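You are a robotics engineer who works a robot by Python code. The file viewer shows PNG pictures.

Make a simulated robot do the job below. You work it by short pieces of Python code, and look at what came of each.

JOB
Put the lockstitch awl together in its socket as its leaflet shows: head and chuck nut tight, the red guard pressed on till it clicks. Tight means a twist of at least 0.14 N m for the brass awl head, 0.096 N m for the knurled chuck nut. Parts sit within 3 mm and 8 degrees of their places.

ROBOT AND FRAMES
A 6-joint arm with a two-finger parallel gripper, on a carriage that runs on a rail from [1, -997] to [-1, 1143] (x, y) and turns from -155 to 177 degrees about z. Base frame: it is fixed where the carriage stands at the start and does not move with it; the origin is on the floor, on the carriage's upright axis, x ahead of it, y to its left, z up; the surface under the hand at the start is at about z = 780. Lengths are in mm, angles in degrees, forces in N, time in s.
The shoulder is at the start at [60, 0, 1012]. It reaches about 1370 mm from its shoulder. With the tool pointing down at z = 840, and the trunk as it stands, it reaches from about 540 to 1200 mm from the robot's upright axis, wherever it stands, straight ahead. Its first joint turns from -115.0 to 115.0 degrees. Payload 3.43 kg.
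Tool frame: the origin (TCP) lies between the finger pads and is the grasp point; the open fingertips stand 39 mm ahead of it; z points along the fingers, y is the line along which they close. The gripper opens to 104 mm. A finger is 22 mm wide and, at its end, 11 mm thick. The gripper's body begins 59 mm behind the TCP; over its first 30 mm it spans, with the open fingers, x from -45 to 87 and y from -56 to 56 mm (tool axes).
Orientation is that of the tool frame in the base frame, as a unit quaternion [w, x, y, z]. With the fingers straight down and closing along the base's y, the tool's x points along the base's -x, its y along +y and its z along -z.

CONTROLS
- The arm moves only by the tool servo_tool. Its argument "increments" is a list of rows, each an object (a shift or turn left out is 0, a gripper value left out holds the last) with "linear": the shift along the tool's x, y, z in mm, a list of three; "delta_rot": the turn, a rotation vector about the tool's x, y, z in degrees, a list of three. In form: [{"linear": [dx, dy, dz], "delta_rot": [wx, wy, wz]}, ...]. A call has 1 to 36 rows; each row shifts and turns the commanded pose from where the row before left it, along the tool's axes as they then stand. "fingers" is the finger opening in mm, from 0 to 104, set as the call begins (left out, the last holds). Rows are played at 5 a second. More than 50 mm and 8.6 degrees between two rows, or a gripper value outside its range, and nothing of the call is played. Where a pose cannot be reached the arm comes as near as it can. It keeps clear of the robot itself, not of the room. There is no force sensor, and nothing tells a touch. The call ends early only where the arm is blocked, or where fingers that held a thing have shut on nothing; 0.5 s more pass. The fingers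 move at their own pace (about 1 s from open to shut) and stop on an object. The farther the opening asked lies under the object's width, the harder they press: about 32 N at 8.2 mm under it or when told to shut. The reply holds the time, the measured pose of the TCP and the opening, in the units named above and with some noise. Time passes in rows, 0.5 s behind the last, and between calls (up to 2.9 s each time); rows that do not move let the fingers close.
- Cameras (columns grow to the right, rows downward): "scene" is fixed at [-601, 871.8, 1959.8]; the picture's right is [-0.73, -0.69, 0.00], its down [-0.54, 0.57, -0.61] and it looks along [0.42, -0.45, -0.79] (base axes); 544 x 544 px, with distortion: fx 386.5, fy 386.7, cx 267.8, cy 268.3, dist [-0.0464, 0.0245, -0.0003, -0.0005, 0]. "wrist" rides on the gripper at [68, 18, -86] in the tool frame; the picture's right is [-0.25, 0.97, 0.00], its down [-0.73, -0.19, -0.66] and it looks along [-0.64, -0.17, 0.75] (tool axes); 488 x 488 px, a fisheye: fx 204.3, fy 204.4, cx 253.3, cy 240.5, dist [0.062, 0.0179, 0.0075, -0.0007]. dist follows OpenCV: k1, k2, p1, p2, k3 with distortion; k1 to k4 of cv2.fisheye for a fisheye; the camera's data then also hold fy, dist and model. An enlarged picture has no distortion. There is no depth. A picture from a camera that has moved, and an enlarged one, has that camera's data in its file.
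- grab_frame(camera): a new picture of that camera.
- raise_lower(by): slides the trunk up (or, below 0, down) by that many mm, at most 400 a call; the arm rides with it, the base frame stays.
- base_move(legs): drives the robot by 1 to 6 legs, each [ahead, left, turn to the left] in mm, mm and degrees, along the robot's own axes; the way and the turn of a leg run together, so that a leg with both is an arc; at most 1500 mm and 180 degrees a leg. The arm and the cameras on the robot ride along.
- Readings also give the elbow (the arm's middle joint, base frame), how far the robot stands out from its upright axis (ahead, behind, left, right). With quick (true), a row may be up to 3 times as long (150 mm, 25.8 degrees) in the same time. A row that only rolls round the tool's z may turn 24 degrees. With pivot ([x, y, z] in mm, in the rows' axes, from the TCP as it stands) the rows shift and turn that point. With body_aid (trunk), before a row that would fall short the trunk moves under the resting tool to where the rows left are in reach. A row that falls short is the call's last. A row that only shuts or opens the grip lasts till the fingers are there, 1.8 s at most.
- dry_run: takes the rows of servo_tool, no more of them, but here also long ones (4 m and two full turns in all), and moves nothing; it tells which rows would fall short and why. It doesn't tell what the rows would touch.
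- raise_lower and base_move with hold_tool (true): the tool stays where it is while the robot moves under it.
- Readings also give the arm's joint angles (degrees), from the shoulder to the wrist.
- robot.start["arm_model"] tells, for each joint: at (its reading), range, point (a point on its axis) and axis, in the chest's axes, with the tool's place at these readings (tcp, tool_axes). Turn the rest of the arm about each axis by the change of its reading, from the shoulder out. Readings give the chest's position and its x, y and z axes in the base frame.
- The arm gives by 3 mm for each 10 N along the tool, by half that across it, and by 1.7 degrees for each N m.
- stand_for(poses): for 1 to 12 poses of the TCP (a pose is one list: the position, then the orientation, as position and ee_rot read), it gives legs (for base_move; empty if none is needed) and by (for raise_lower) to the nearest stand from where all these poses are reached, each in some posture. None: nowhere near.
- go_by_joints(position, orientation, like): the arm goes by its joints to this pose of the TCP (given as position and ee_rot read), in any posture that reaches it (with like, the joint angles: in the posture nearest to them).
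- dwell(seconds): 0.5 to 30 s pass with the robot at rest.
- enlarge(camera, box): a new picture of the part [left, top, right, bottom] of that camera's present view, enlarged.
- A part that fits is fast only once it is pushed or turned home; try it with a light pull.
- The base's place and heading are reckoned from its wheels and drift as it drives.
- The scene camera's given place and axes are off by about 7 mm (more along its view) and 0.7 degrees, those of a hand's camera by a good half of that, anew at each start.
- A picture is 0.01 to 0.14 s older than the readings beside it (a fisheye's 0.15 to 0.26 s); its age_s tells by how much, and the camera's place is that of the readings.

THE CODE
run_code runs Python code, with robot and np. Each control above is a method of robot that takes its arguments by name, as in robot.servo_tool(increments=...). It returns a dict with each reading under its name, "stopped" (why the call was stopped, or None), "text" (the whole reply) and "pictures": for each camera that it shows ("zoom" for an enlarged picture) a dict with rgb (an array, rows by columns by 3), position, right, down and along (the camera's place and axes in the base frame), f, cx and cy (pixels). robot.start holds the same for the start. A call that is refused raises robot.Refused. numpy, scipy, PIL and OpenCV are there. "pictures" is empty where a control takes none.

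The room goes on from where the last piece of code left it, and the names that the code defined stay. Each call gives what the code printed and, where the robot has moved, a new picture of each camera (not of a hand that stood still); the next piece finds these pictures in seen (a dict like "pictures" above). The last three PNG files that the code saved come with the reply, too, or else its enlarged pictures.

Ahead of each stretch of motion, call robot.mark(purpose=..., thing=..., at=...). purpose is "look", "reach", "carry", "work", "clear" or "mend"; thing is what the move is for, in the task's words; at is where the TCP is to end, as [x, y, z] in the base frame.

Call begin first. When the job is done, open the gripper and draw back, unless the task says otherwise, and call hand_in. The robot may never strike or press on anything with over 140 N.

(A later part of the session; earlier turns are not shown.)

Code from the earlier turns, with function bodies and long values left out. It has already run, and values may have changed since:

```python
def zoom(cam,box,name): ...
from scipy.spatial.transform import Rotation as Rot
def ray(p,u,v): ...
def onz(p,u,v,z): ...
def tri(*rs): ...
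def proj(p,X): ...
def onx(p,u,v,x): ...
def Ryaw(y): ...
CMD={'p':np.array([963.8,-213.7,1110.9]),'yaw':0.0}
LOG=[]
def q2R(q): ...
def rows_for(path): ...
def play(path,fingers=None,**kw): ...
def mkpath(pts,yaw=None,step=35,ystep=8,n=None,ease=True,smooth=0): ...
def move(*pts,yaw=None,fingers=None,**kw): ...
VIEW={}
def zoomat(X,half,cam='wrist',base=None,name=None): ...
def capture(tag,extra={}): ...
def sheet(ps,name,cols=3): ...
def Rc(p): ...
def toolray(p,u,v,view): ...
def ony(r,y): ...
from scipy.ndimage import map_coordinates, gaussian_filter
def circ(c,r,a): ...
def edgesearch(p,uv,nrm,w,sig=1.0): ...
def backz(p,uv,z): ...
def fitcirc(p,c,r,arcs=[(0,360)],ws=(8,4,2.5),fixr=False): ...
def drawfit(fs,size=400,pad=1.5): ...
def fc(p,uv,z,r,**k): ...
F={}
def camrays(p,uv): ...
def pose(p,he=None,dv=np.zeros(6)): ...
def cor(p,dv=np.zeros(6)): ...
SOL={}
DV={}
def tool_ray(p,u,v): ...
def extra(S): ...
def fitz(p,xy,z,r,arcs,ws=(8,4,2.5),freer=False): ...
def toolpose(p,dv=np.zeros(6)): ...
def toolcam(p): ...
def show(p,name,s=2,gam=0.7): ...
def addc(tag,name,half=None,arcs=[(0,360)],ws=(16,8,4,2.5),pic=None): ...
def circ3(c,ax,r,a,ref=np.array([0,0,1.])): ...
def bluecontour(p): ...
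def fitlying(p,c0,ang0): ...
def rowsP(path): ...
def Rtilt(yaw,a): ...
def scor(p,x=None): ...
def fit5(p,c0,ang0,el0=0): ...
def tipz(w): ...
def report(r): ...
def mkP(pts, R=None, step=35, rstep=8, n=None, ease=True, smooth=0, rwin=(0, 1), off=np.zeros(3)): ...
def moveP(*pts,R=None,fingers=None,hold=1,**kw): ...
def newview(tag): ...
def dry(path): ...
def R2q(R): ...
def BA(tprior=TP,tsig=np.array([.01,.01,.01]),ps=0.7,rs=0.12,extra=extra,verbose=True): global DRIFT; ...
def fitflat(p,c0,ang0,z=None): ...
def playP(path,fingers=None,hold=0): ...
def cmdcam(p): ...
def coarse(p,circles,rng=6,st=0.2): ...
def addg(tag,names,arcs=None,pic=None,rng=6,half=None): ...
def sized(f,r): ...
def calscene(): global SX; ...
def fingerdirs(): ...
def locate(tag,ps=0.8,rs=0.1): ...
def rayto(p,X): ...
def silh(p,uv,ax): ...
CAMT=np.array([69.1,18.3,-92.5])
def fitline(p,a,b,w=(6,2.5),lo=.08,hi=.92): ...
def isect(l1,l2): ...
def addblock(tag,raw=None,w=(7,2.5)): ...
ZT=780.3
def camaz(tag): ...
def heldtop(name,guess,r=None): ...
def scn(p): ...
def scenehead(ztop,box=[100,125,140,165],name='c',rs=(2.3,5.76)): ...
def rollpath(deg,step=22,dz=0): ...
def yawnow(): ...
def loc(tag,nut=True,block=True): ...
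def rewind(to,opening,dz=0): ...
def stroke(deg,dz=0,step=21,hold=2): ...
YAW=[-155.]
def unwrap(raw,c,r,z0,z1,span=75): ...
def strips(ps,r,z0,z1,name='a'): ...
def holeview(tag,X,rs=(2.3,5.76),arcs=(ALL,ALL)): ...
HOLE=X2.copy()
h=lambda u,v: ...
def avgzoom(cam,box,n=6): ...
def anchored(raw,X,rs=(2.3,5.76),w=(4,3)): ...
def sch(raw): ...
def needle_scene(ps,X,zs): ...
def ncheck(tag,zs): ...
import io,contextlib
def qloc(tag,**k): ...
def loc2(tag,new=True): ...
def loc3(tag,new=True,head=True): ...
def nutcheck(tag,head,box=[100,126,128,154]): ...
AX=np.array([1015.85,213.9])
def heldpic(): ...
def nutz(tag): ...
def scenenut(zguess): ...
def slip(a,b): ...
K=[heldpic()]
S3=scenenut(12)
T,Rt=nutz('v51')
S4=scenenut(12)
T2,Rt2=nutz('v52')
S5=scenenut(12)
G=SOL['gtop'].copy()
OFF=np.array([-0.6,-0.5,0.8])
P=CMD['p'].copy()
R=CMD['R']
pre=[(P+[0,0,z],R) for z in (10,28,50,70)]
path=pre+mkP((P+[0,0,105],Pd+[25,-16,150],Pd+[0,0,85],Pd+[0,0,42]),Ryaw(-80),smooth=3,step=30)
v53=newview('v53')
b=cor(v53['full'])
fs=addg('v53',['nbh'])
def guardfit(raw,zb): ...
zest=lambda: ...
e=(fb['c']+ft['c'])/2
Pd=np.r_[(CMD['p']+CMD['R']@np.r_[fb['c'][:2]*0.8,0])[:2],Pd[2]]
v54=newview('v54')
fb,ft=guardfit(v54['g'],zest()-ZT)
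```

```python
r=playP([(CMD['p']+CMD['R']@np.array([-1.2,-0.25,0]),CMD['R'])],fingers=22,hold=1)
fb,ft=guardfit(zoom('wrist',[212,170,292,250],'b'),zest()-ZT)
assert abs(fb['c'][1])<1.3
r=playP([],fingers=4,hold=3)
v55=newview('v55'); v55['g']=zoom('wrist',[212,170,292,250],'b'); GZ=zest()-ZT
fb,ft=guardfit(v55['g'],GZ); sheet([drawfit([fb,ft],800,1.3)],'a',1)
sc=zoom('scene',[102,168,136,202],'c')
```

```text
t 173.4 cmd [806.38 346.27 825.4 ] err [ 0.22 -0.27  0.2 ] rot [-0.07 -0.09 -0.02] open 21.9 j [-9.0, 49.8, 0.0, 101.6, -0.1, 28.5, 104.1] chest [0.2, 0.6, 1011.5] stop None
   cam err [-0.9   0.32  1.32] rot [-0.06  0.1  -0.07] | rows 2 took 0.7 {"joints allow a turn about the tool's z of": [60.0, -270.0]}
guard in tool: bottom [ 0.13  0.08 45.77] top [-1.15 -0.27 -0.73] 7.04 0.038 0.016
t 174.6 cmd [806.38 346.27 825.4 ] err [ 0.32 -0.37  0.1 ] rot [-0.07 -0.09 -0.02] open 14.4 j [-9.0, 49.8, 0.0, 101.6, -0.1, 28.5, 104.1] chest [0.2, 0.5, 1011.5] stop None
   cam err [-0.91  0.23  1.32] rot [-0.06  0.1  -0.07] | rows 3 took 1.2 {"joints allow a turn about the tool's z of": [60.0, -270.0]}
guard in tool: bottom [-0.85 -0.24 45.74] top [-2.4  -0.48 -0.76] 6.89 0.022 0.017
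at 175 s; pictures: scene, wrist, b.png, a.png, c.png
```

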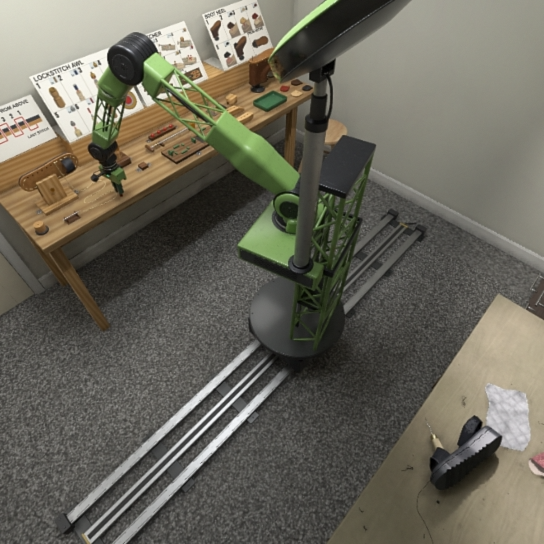

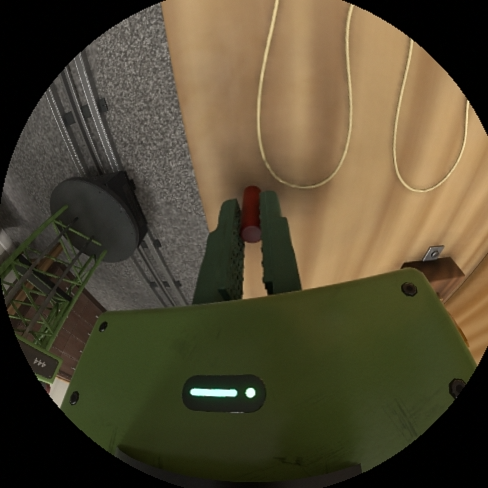

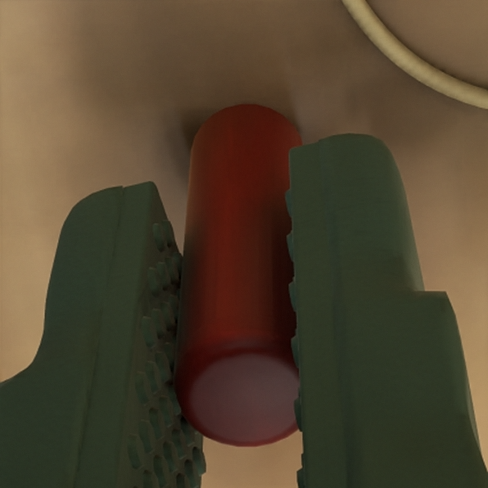

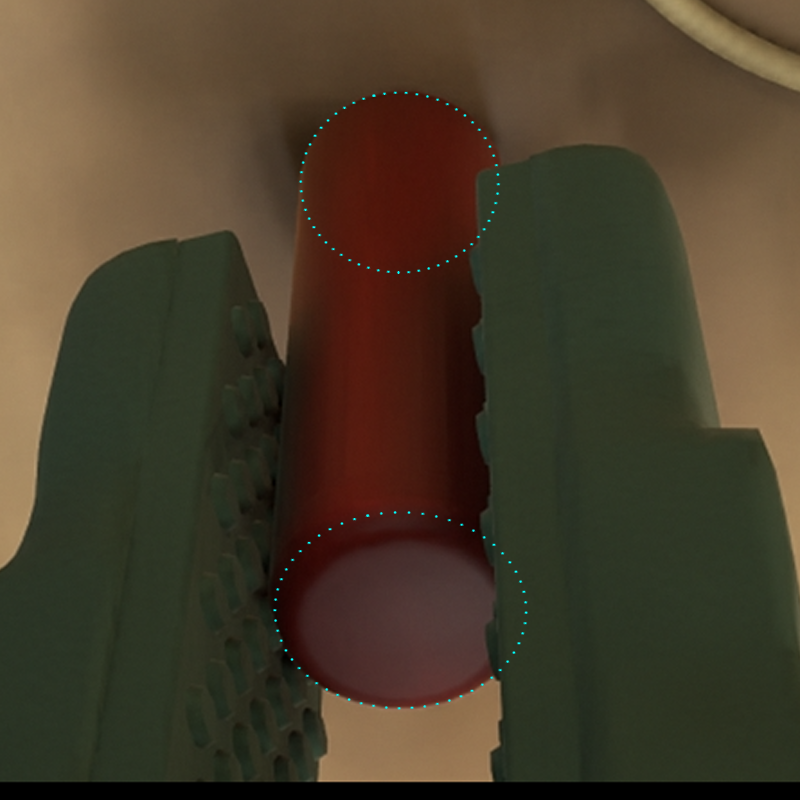

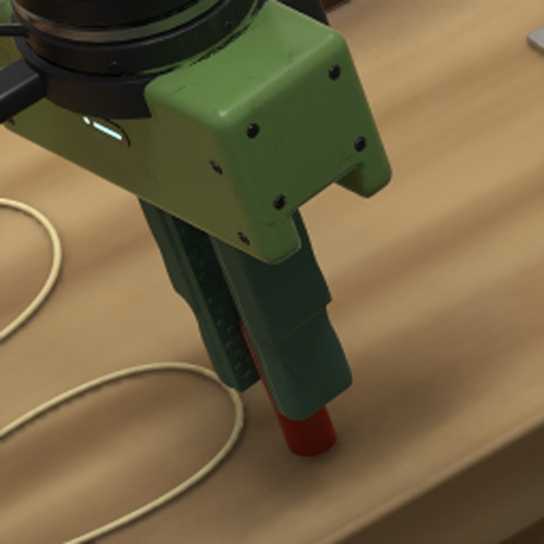

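```python
AX=np.array([1016.05,214.4]); Pa=np.r_[AX,1018.]
robot.mark(purpose='carry',thing='red guard',at=[1016.05,214.4,962.])
r=moveP(CMD['p']+[0,0,150],[960,250,1040],Pa+[0,0,18],Pa,smooth=3,step=34,hold=3)
def redcontour(p):
    im=gaussian_filter(p['rgb'].astype(float),(0.7,0.7,0)); return im[...,1]/(im[...,0]+1)
def guard_scene(ps,zs):
    ch=redcontour(ps); d=HOLE[:2]-ps['position'][:2]; d/=np.linalg.norm(d); lat=np.array([-d[1],d[0],0]); out=[]
    for z in zs:
        e=[]
        for sg in (-1,1):
            s=sg*np.linspace(4.5,10,111); uv=proj(ps,np.r_[HOLE[:2],z]+s[:,None]*lat); v=map_coordinates(gaussian_filter(ps['rgb'][...,1].astype(float),1),[uv[:,1],uv[:,0]],order=3); e.append(s[np.abs(np.gradient(v)).argmax()])
        out.append((z-HOLE[2],np.mean(e),(e[1]-e[0])/2))
    return np.array(out)
def guardcheck(tag,box):
    with contextlib.redirect_stdout(io.StringIO()): T,Rt,fs=loc3(tag,True,0)
    raw=zoom('wrist',[200,145,304,249],'b'); VIEW[tag]['g']=raw; show(raw,'b',2,0.8)
    fb,ft=guardfit(zoom('wrist',[212,170,292,250],'z'),GZ)
    bot=T+Rt@fb['c']; print('tool-cmd',T-CMD['p'],'rot',Rot.from_matrix(Rt@CMD['R'].T).as_rotvec(degrees=True),'bottom rel HOLE',bot-HOLE)
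    p=cor(zoomat(HOLE,30,base=cor(VIEW[tag]['full'])),DV[tag]); a0=camaz(tag); c=HOLE+[0,0,5.9]
    if bot[2]-c[2]>4:
        A=[(a0-75,a0+75)]; o=coarse(p,[(c,8.98,A),(c-[0,0,4.5],10.47,A)],3); f=fitcirc(p,c+o,8.98,arcs=A,ws=(3,2),fixr=True); print('nut shoulder',f['c']-HOLE,'GUARD rel shoulder',bot-f['c']); sheet([drawfit(f,500,2)],'a',1)
    sca=avgzoom('scene',box,4); VIEW[tag]['sc']=sca; show(sca,'c',1.6,1); print(guard_scene(sch(sca),bot[2]+np.arange(1,9,1.5)).T)
    return T,Rt,bot
T,Rt,bot=guardcheck('v56',[94,118,130,154])
```

```text
t 178.1 cmd [1016.05  214.4  1018.  ] err [1.35 1.   1.6 ] rot [-0.07 -0.09 -0.02] open 14.4 j [3.1, 49.8, 0.0, 69.9, -0.1, 60.3, 91.9] chest [0.2, 0.5, 1011.5] stop None
   cam err [2.16 0.62 2.97] rot [-0.04 -0.08  0.07] | rows 17 took 3.5 {"joints allow a turn about the tool's z of": [80.0, -260.0]}
guard in tool: bottom [-0.79 -0.04 45.74] top [-3.03 -0.64 -0.76] 5.56 0.039 0.017
tool-cmd [1.22 1.2  2.26] rot [-0.   -0.06  0.04] bottom rel HOLE [ 1.96  1.48 69.62]
nut shoulder [-0.72  0.13  5.9 ] GUARD rel shoulder [ 2.68  1.34 63.72]
[[70.62 72.12 73.62 75.12 76.62 78.12]
 [ 2.2   2.2   2.18  2.15  2.2   2.25]
 [ 6.95  6.95  6.88  6.85  6.9   7.  ]]
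at 178 s; pictures: scene, wrist, z.png, a.png, c.png
```

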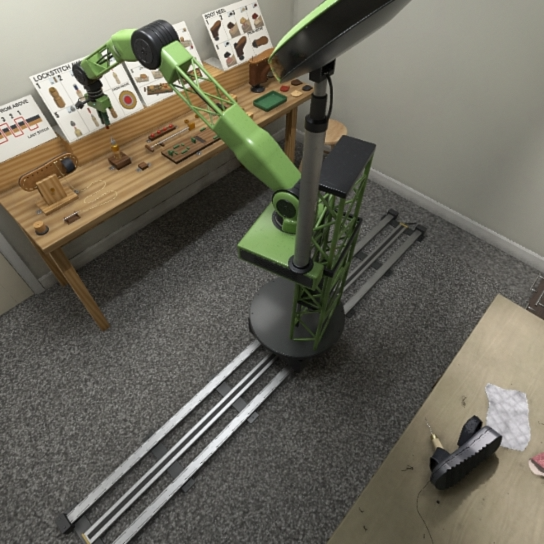

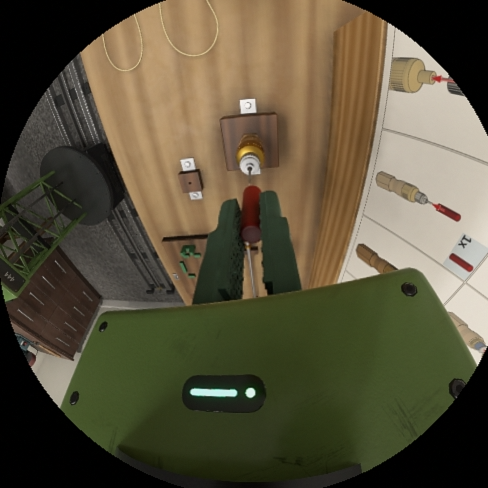

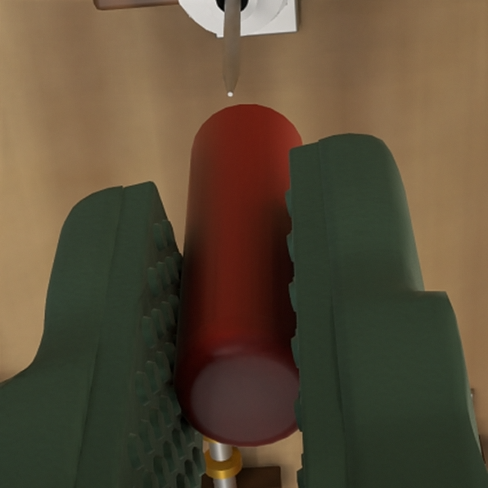

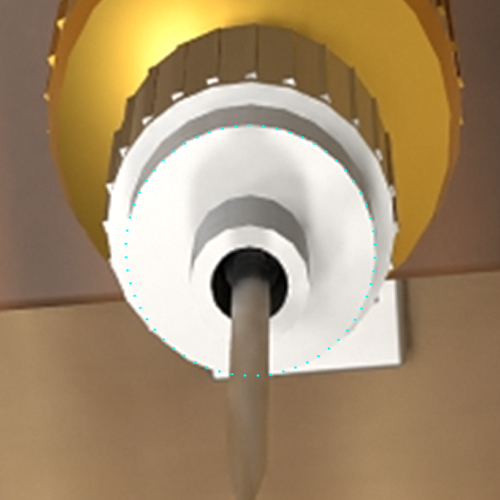

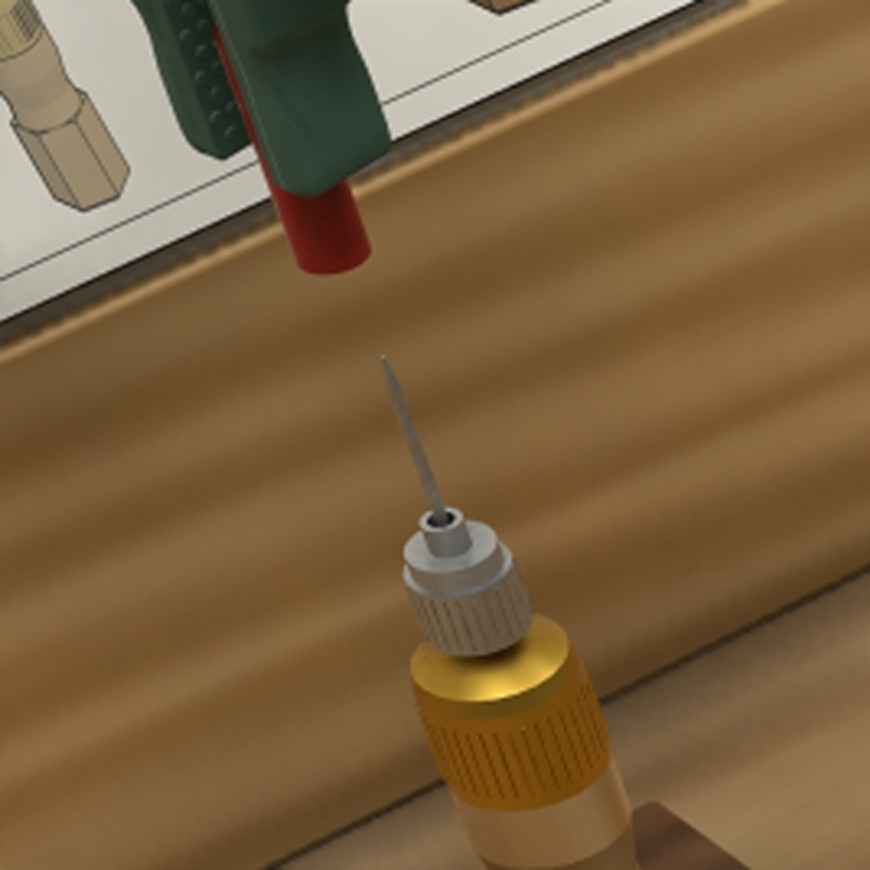

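```python
AX=AX+[-0.8,-0.3]; z0=CMD['p'][2]
r=moveP(np.r_[AX,z0-10],np.r_[AX,z0-50],step=9,hold=3)
T,Rt,bot=guardcheck('v57',[100,126,128,154])
```

```text
t 180.4 cmd [1015.25  214.1   968.  ] err [0.35 1.5  2.  ] rot [-0.07 -0.09 -0.02] open 14.4 j [3.1, 51.7, 0.0, 72.4, 0.0, 55.8, 91.9] chest [0.2, 0.5, 1011.5] stop None
   cam err [-0.49  0.1   2.1 ] rot [-0.06 -0.1  -0.09] | rows 11 took 2.3 {"joints allow a turn about the tool's z of": [80.0, -260.0]}
guard in tool: bottom [-0.79 -0.02 45.74] top [-2.05 -0.83 -0.76] 6.5 0.039 0.039
tool-cmd [-0.63  0.35  1.18] rot [-0.03 -0.11 -0.09] bottom rel HOLE [-0.63  0.31 18.55]
nut shoulder [-0.9  -0.28  5.9 ] GUARD rel shoulder [ 0.27  0.58 12.65]
[[19.55 21.05 22.55 24.05 25.55 27.05]
 [ 0.55  0.58  0.62  0.6   0.57  0.55]
 [ 7.05  6.98  6.97  7.05  7.03  7.  ]]
at 180 s; pictures: scene, wrist, z.png, a.png, c.png
```

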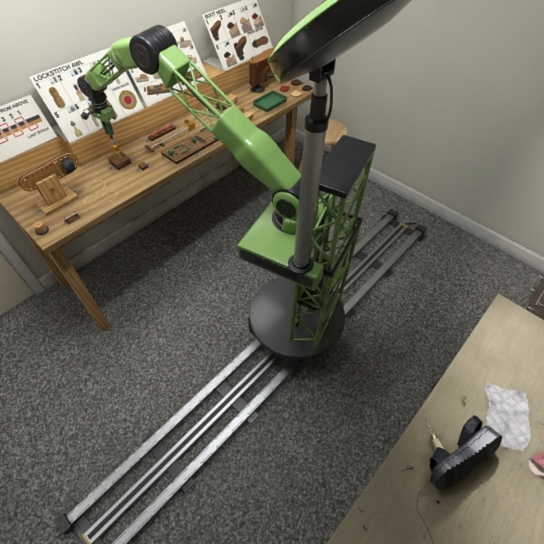

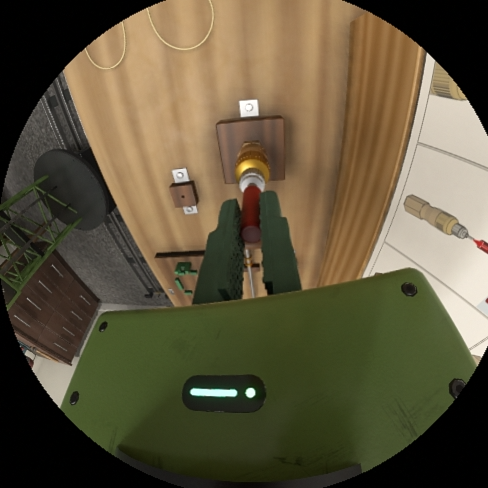

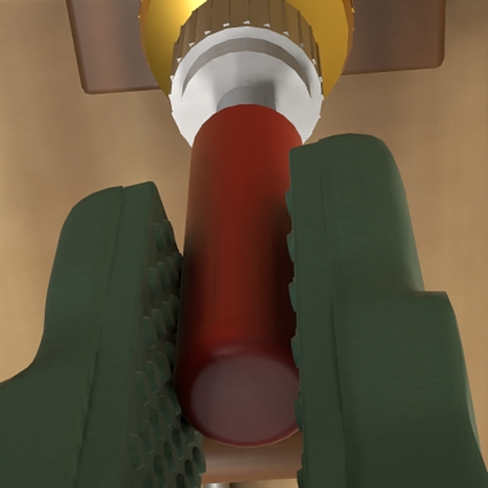

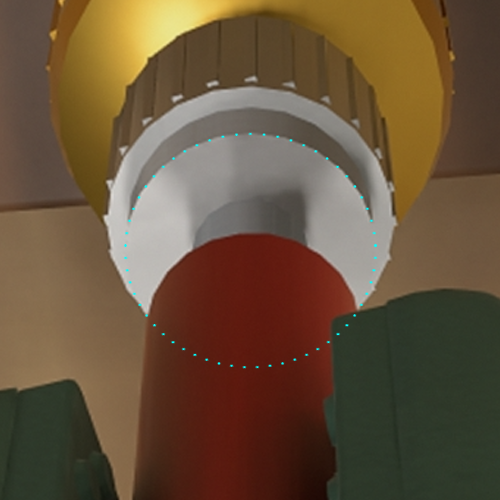

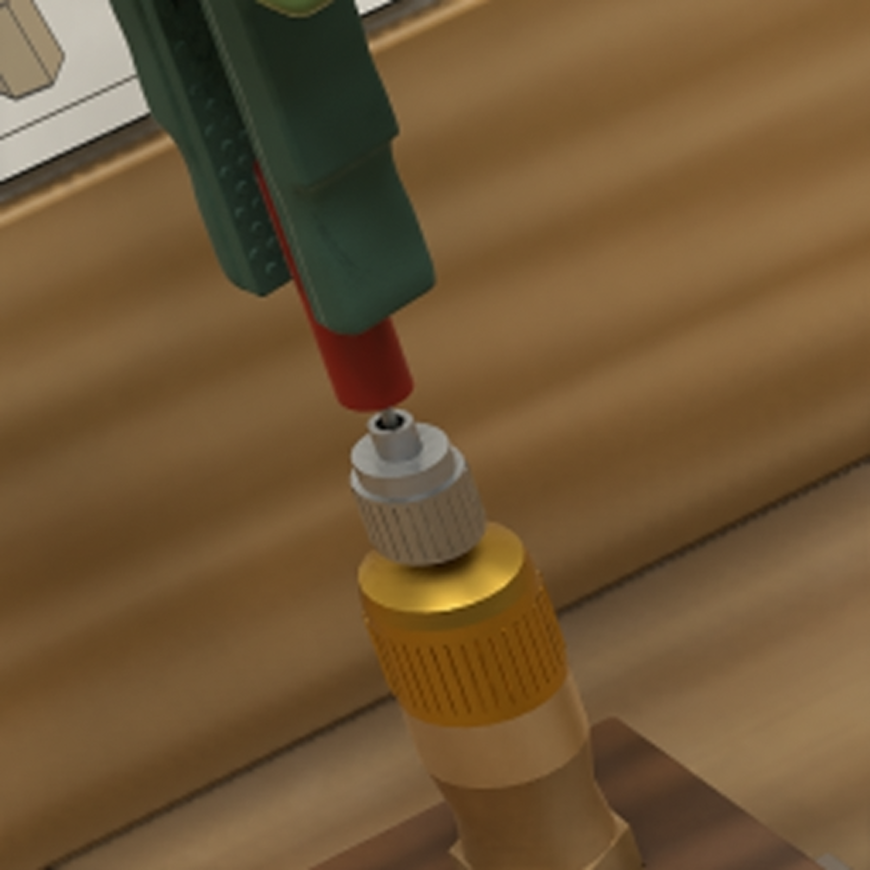

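```python
AX=AX+[-0.2,-0.35]; z0=CMD['p'][2]; R=CMD['R']
ZH=z0-12.65   # commanded z at which the unloaded guard would meet the nut's shoulder
r=playP([(np.r_[AX,z0-d],R) for d in (2,4.5,6.2,7.5,8.8,10)],hold=2)
T,Rt,bot=guardcheck('v58',[100,126,128,154])
```

```text
t 182.1 cmd [1015.05  213.75  958.  ] err [-1.25 -0.35  3.3 ] rot [ 0.01 -0.16 -0.02] open 14.4 j [3.2, 51.9, 0.0, 73.0, 0.0, 54.9, 91.9] chest [-0.1, 0.5, 1011.5] stop None
   cam err [-1.52 -0.02  4.57] rot [-0.04 -0.16 -0.03] | rows 8 took 1.7 {"joints allow a turn about the tool's z of": [80.0, -260.0]}
guard in tool: bottom [-0.79 -0.02 45.74] top [-1.59 -0.33 -0.76] 6.97 0.037 0.045
tool-cmd [-1.68 -0.06  3.56] rot [-0.02 -0.18 -0.03] bottom rel HOLE [-1.82 -0.43 10.93]
nut shoulder [-1.01  0.04  5.9 ] GUARD rel shoulder [-0.81 -0.47  5.03]
[[11.93 13.43 14.93 16.43 17.93 19.43]
 [-0.65 -0.65 -0.7  -0.65 -0.68 -0.73]
 [ 6.9   6.9   6.9   6.95  7.03  7.03]]
at 182 s; pictures: scene, wrist, z.png, a.png, c.png
```

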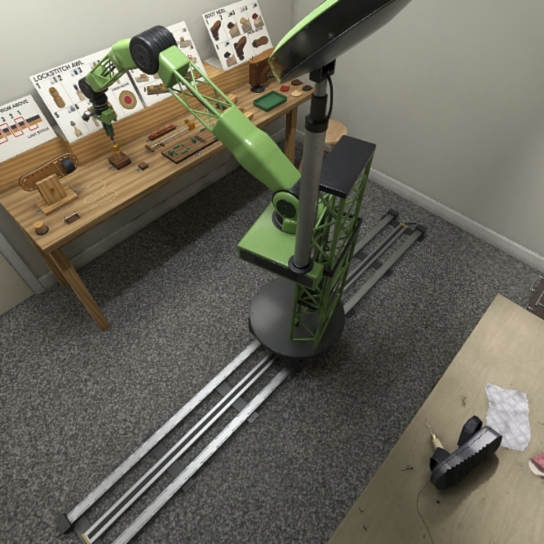

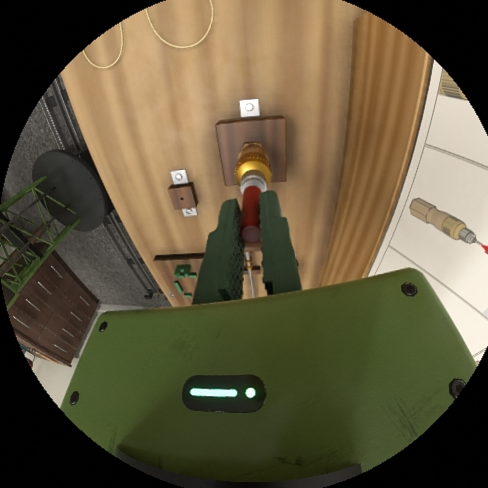

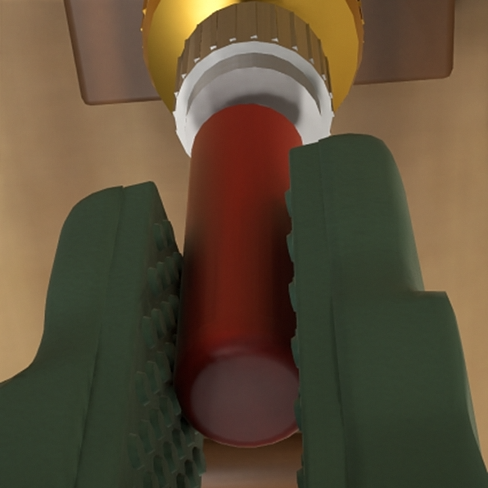

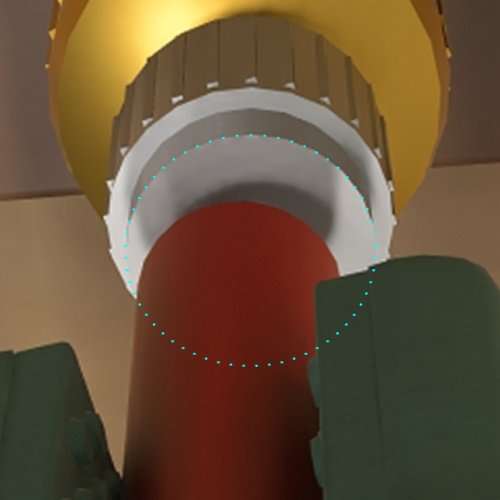

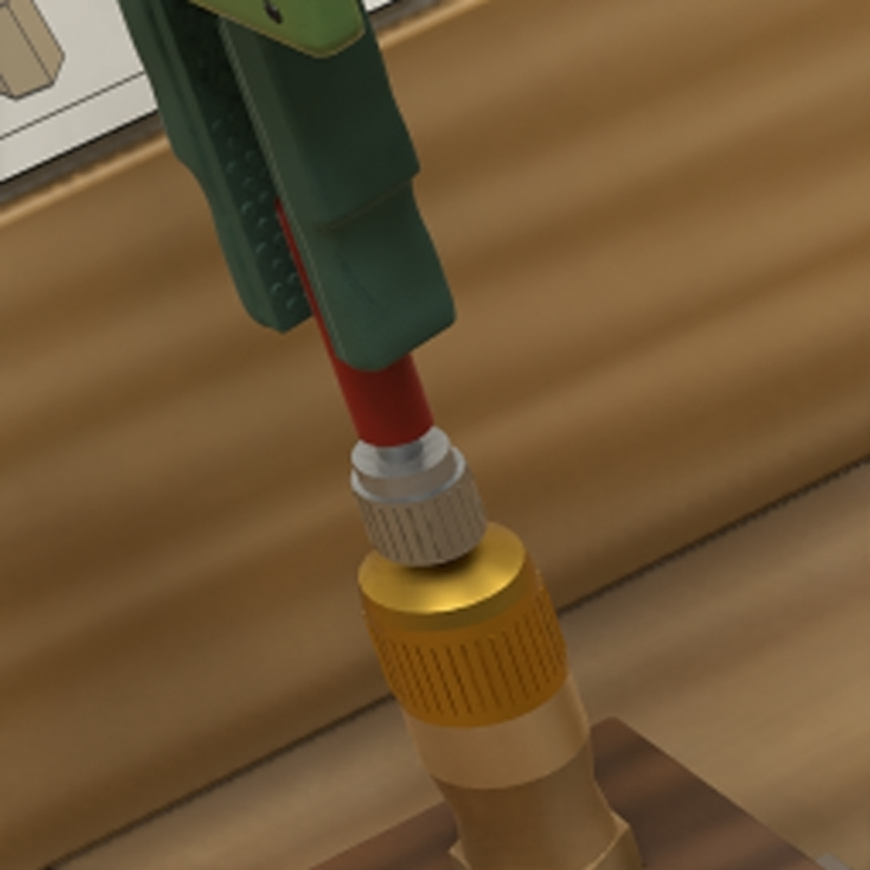

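```python
z0=CMD['p'][2]; A0=AX.copy(); AX=AX+[0.9,0.45]
r=playP([(np.r_[(A0+AX)/2,z0+1.3],R),(np.r_[AX,z0+1.6],R),(np.r_[AX,z0+1.0],R),(np.r_[AX,z0],R)],hold=2)
T,Rt,bot=guardcheck('v59',[100,126,128,154])
```

```text
t 183.5 cmd [1015.95  214.2   958.  ] err [-1.55 -0.1   0.6 ] rot [-0.07 -0.09 -0.02] open 14.4 j [3.2, 52.1, 0.0, 72.8, 0.0, 55.0, 91.8] chest [0.1, 0.5, 1011.4] stop None
   cam err [-0.78 -0.43  1.66] rot [-0.02  0.07 -0.11] | rows 6 took 1.4 {"joints allow a turn about the tool's z of": [80.0, -260.0]}
guard in tool: bottom [-0.74 -0.01 45.74] top [-1.95 -0.71 -0.76] 6.57 0.043 0.052
tool-cmd [-1.1  -0.74  0.48] rot [ 0.    0.06 -0.11] bottom rel HOLE [-0.53 -0.61  7.84]
[[ 8.84 10.34 11.84 13.34 14.84 16.34]
 [-0.25 -0.33 -0.33 -0.3  -0.25 -0.33]
 [ 6.95  6.92  6.92  6.95  6.95  6.98]]
at 184 s; pictures: scene, wrist, b.png, z.png, c.png
```

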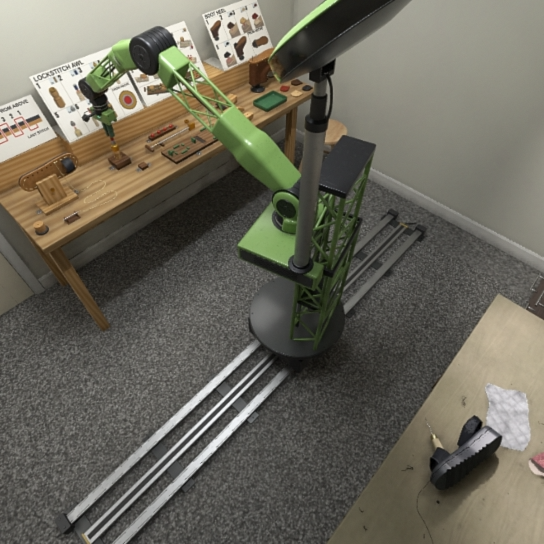

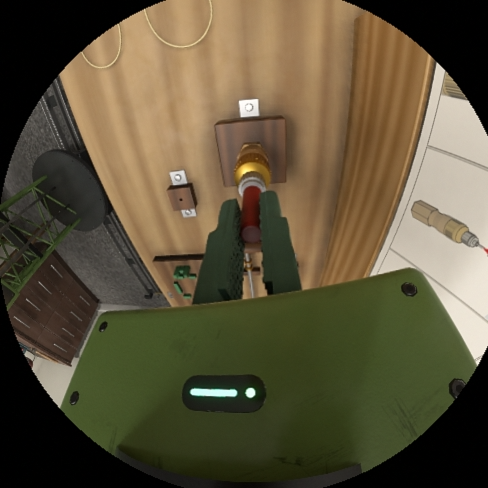

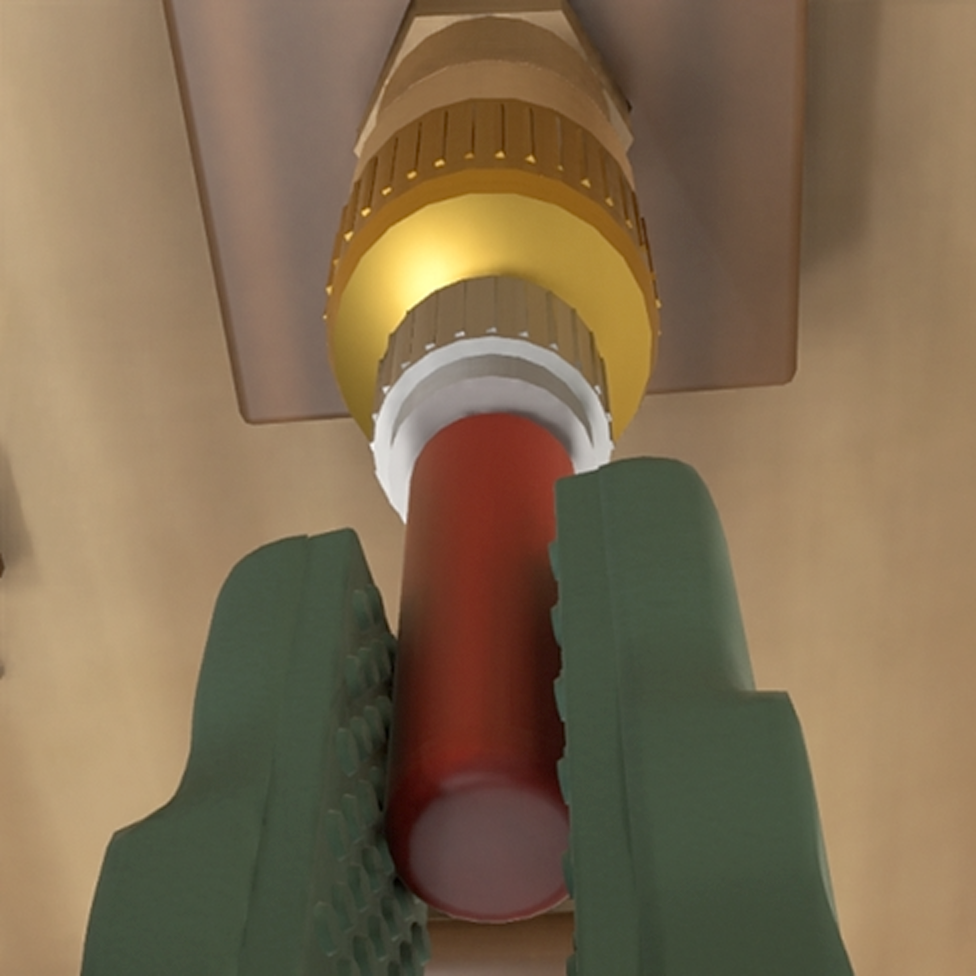

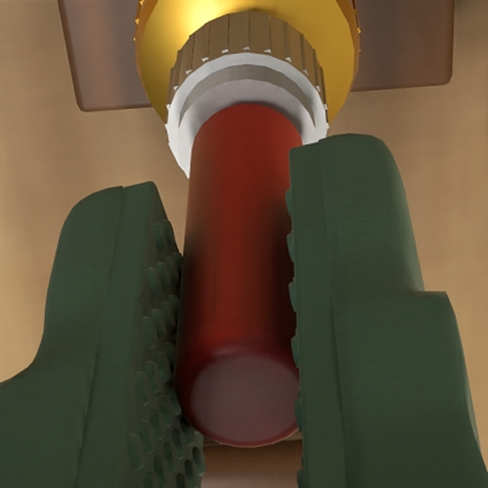

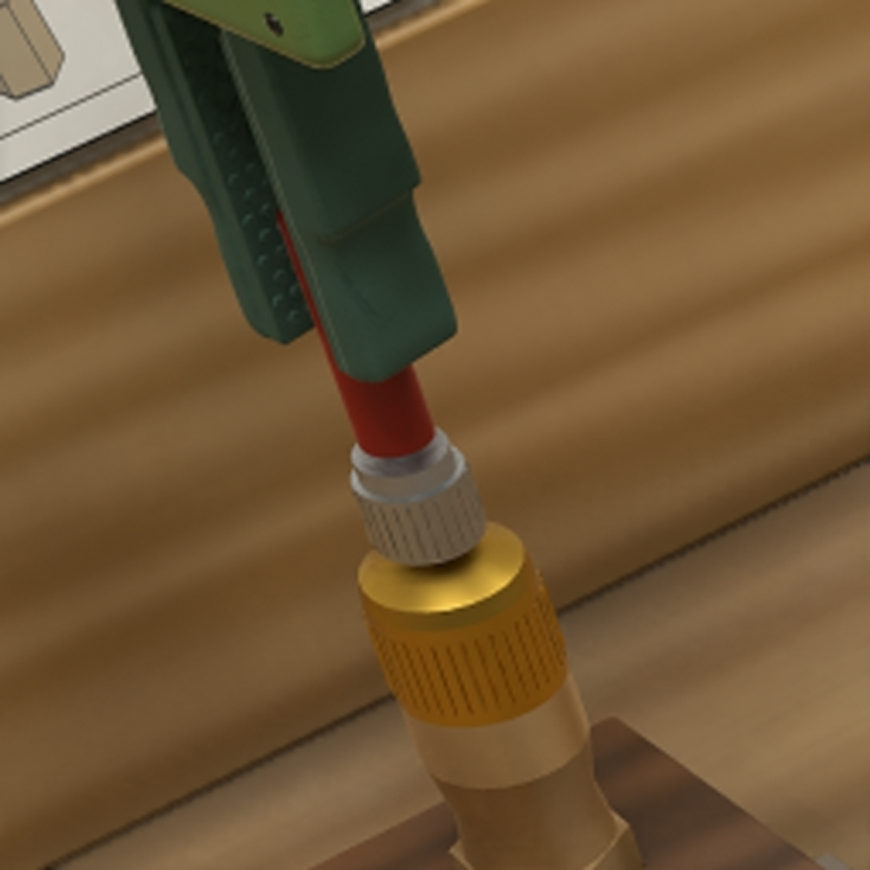

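```python
robot.mark(purpose='work',thing='red guard',at=[float(AX[0]),float(AX[1]),955.])
def gap(tag):
    ps=sch(VIEW[tag]['sc']); c=HOLE+[0,0,5.9]
    o=coarse(ps,[(c,8.98,[(100,220)]),(c-[0,0,4.5],10.47,[(90,230)]),(c-[0,0,18],10.5,[(110,210)])],9,0.15)
    f1=fitcirc(ps,c+o-[0,0,18],10.5,arcs=[(110,210)],ws=(3,2),fixr=True)
    q=dict(ps); ch=redcontour(ps); q['rgb']=np.repeat((np.clip(ch,0.2,0.7)*255)[...,None],3,-1)
    f=fitz(q,f1['c'],c[2]+1.5,7.0,[(125,190)],ws=(12,6,3)); print('nut shift',f1['c']-(c-[0,0,18]),'guard gap',round(f['c'][2]-c[2],2))
gap('v58');gap('v59')
r=moveP(CMD['p']+[0,0.1,-5],n=3,hold=1)
T,Rt,bot=guardcheck('v60',[100,126,128,154]); gap('v60')
r=moveP(CMD['p']+[0,0,-4.5],n=3,hold=2)
T,Rt,bot=guardcheck('v61',[100,126,128,154]); gap('v61')
show(np.hstack([VIEW[t]['sc']['rgb'][200:420,170:340] for t in ('v59','v60','v61')]),'c',2.8,1)
```

```text
nut shift [-0.09  0.22  0.  ] guard gap 5.58
nut shift [0.06 0.07 0.  ] guard gap 3.01
t 184.4 cmd [1015.95  214.3   953.  ] err [-1.85 -0.8   3.  ] rot [0.07 0.09 0.07] open 14.4 j [3.2, 52.3, 0.0, 72.8, 0.1, 54.9, 91.7] chest [0.0, 0.5, 1011.6] stop None
   cam err [-0.2  -1.35  3.21] rot [ 0.11  0.03 -0.01] | rows 4 took 0.9 {"joints allow a turn about the tool's z of": [80.0, -260.0]}
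guard in tool: bottom [-0.83 -0.01 45.74] top [-2.99 -0.64 -0.76] 5.59 0.04 0.017
tool-cmd [-1.34 -0.91  2.79] rot [ 0.13  0.05 -0.04] bottom rel HOLE [-0.76 -0.66  5.15]
[[ 6.15  7.65  9.15 10.65 12.15 13.65]
 [-0.3  -0.32 -0.3  -0.27 -0.33 -0.33]
 [ 7.15  7.12  6.95  6.93  6.92  6.92]]
nut shift [ 0.39 -0.38  0.  ] guard gap -0.09
t 185.5 cmd [1015.95  214.3   948.5 ] err [-2.25 -0.5   7.3 ] rot [ 0.01 -0.16 -0.02] open 14.4 j [3.2, 52.3, 0.0, 72.9, 0.0, 54.7, 91.8] chest [-0.3, 0.4, 1011.6] stop None
   cam err [-0.46 -0.25  8.27] rot [ 0.04 -0.24  0.  ] | rows 5 took 1.1 {"joints allow a turn about the tool's z of": [80.0, -260.0]}
guard in tool: bottom [-0.84 -0.01 45.74] top [-1.93 -0.7  -0.76] 6.61 0.042 0.035
tool-cmd [-1.73 -0.42  7.79] rot [ 0.05 -0.22 -0.01] bottom rel HOLE [-0.93 -0.24  5.66]
[[ 6.66  8.16  9.66 11.16 12.66 14.16]
 [-0.17 -0.15 -0.22 -0.23 -0.15 -0.12]
 [ 7.08  7.05  6.88  6.93  6.9   6.97]]
nut shift [-0.15  0.09  0.  ] guard gap 0.17
at 186 s; pictures: scene, wrist, b.png, z.png, c.png
```

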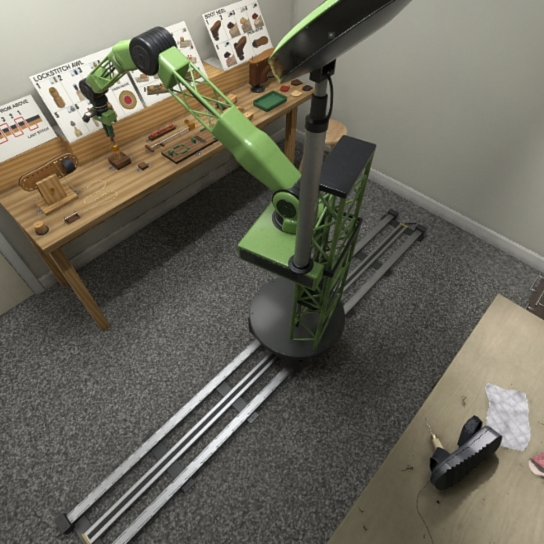

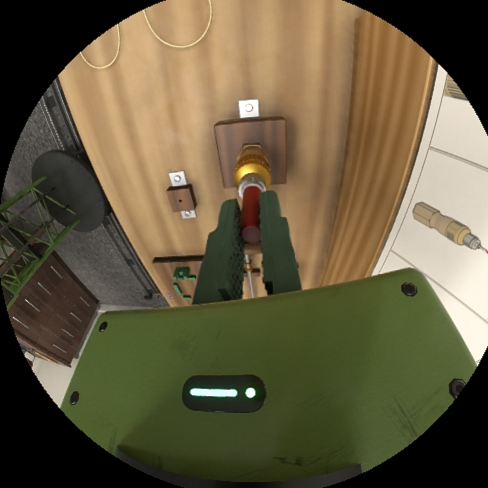

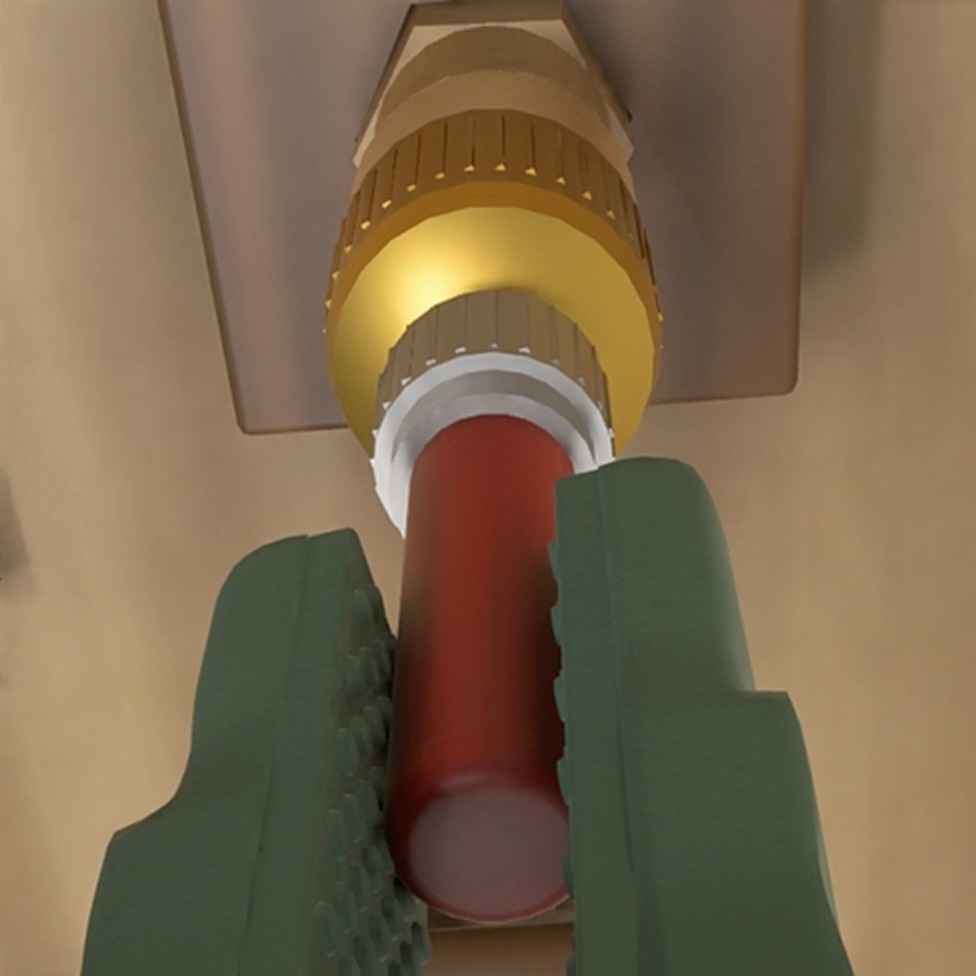

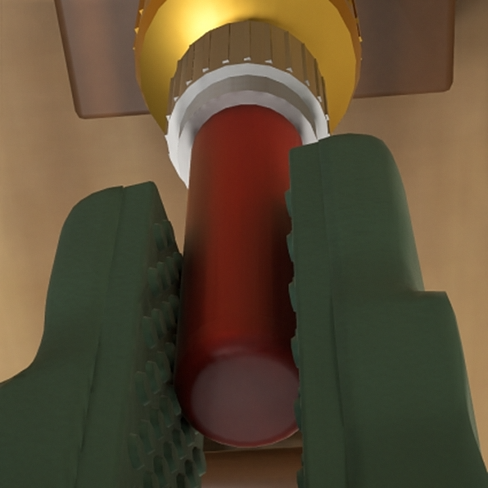

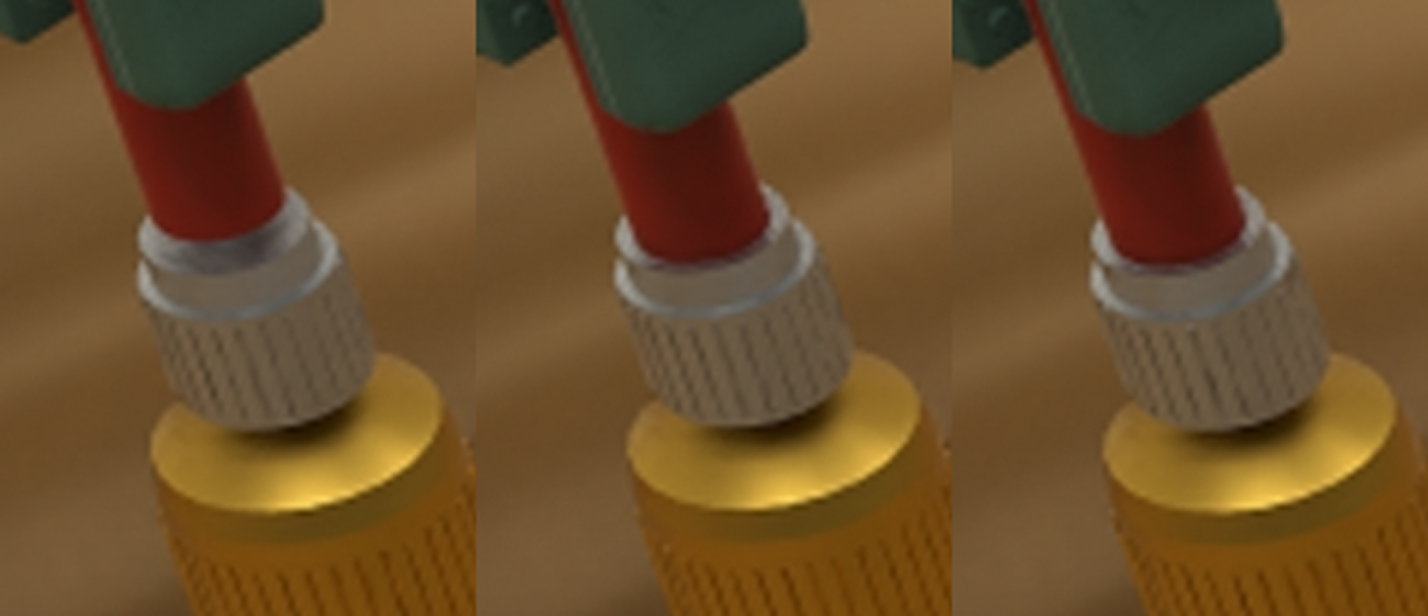

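```python
r=moveP(np.r_[CMD['p'][:2],958.8],n=4,hold=3)
T,Rt,bot=guardcheck('v62',[100,126,128,154])
show(np.hstack([VIEW[t]['sc']['rgb'][200:544,150:380] for t in ('v61','v62')]),'c',2.6,1)
```

```text
t 187.0 cmd [1015.95  214.3   958.8 ] err [-0.95 -0.1  -0.7 ] rot [-0.    0.   -0.02] open 14.4 j [3.2, 52.2, 0.0, 72.6, 0.0, 55.2, 91.8] chest [0.2, 0.5, 1011.5] stop None
   cam err [0.42 0.29 1.63] rot [-0.07  0.03 -0.08] | rows 7 took 1.5 {"joints allow a turn about the tool's z of": [80.0, -260.0]}
guard in tool: bottom [-0.82 -0.03 45.74] top [-1.71 -0.48 -0.76] 6.83 0.045 0.023
tool-cmd [-0.71 -0.03  0.67] rot [-0.06  0.05 -0.09] bottom rel HOLE [-0.13  0.09  8.84]
[[ 9.84 11.34 12.84 14.34 15.84 17.34]
 [ 0.05  0.08  0.05  0.08  0.1   0.05]
 [ 7.1   7.08  6.95  6.92  6.95  7.05]]
at 187 s; pictures: scene, wrist, b.png, z.png, c.png
```

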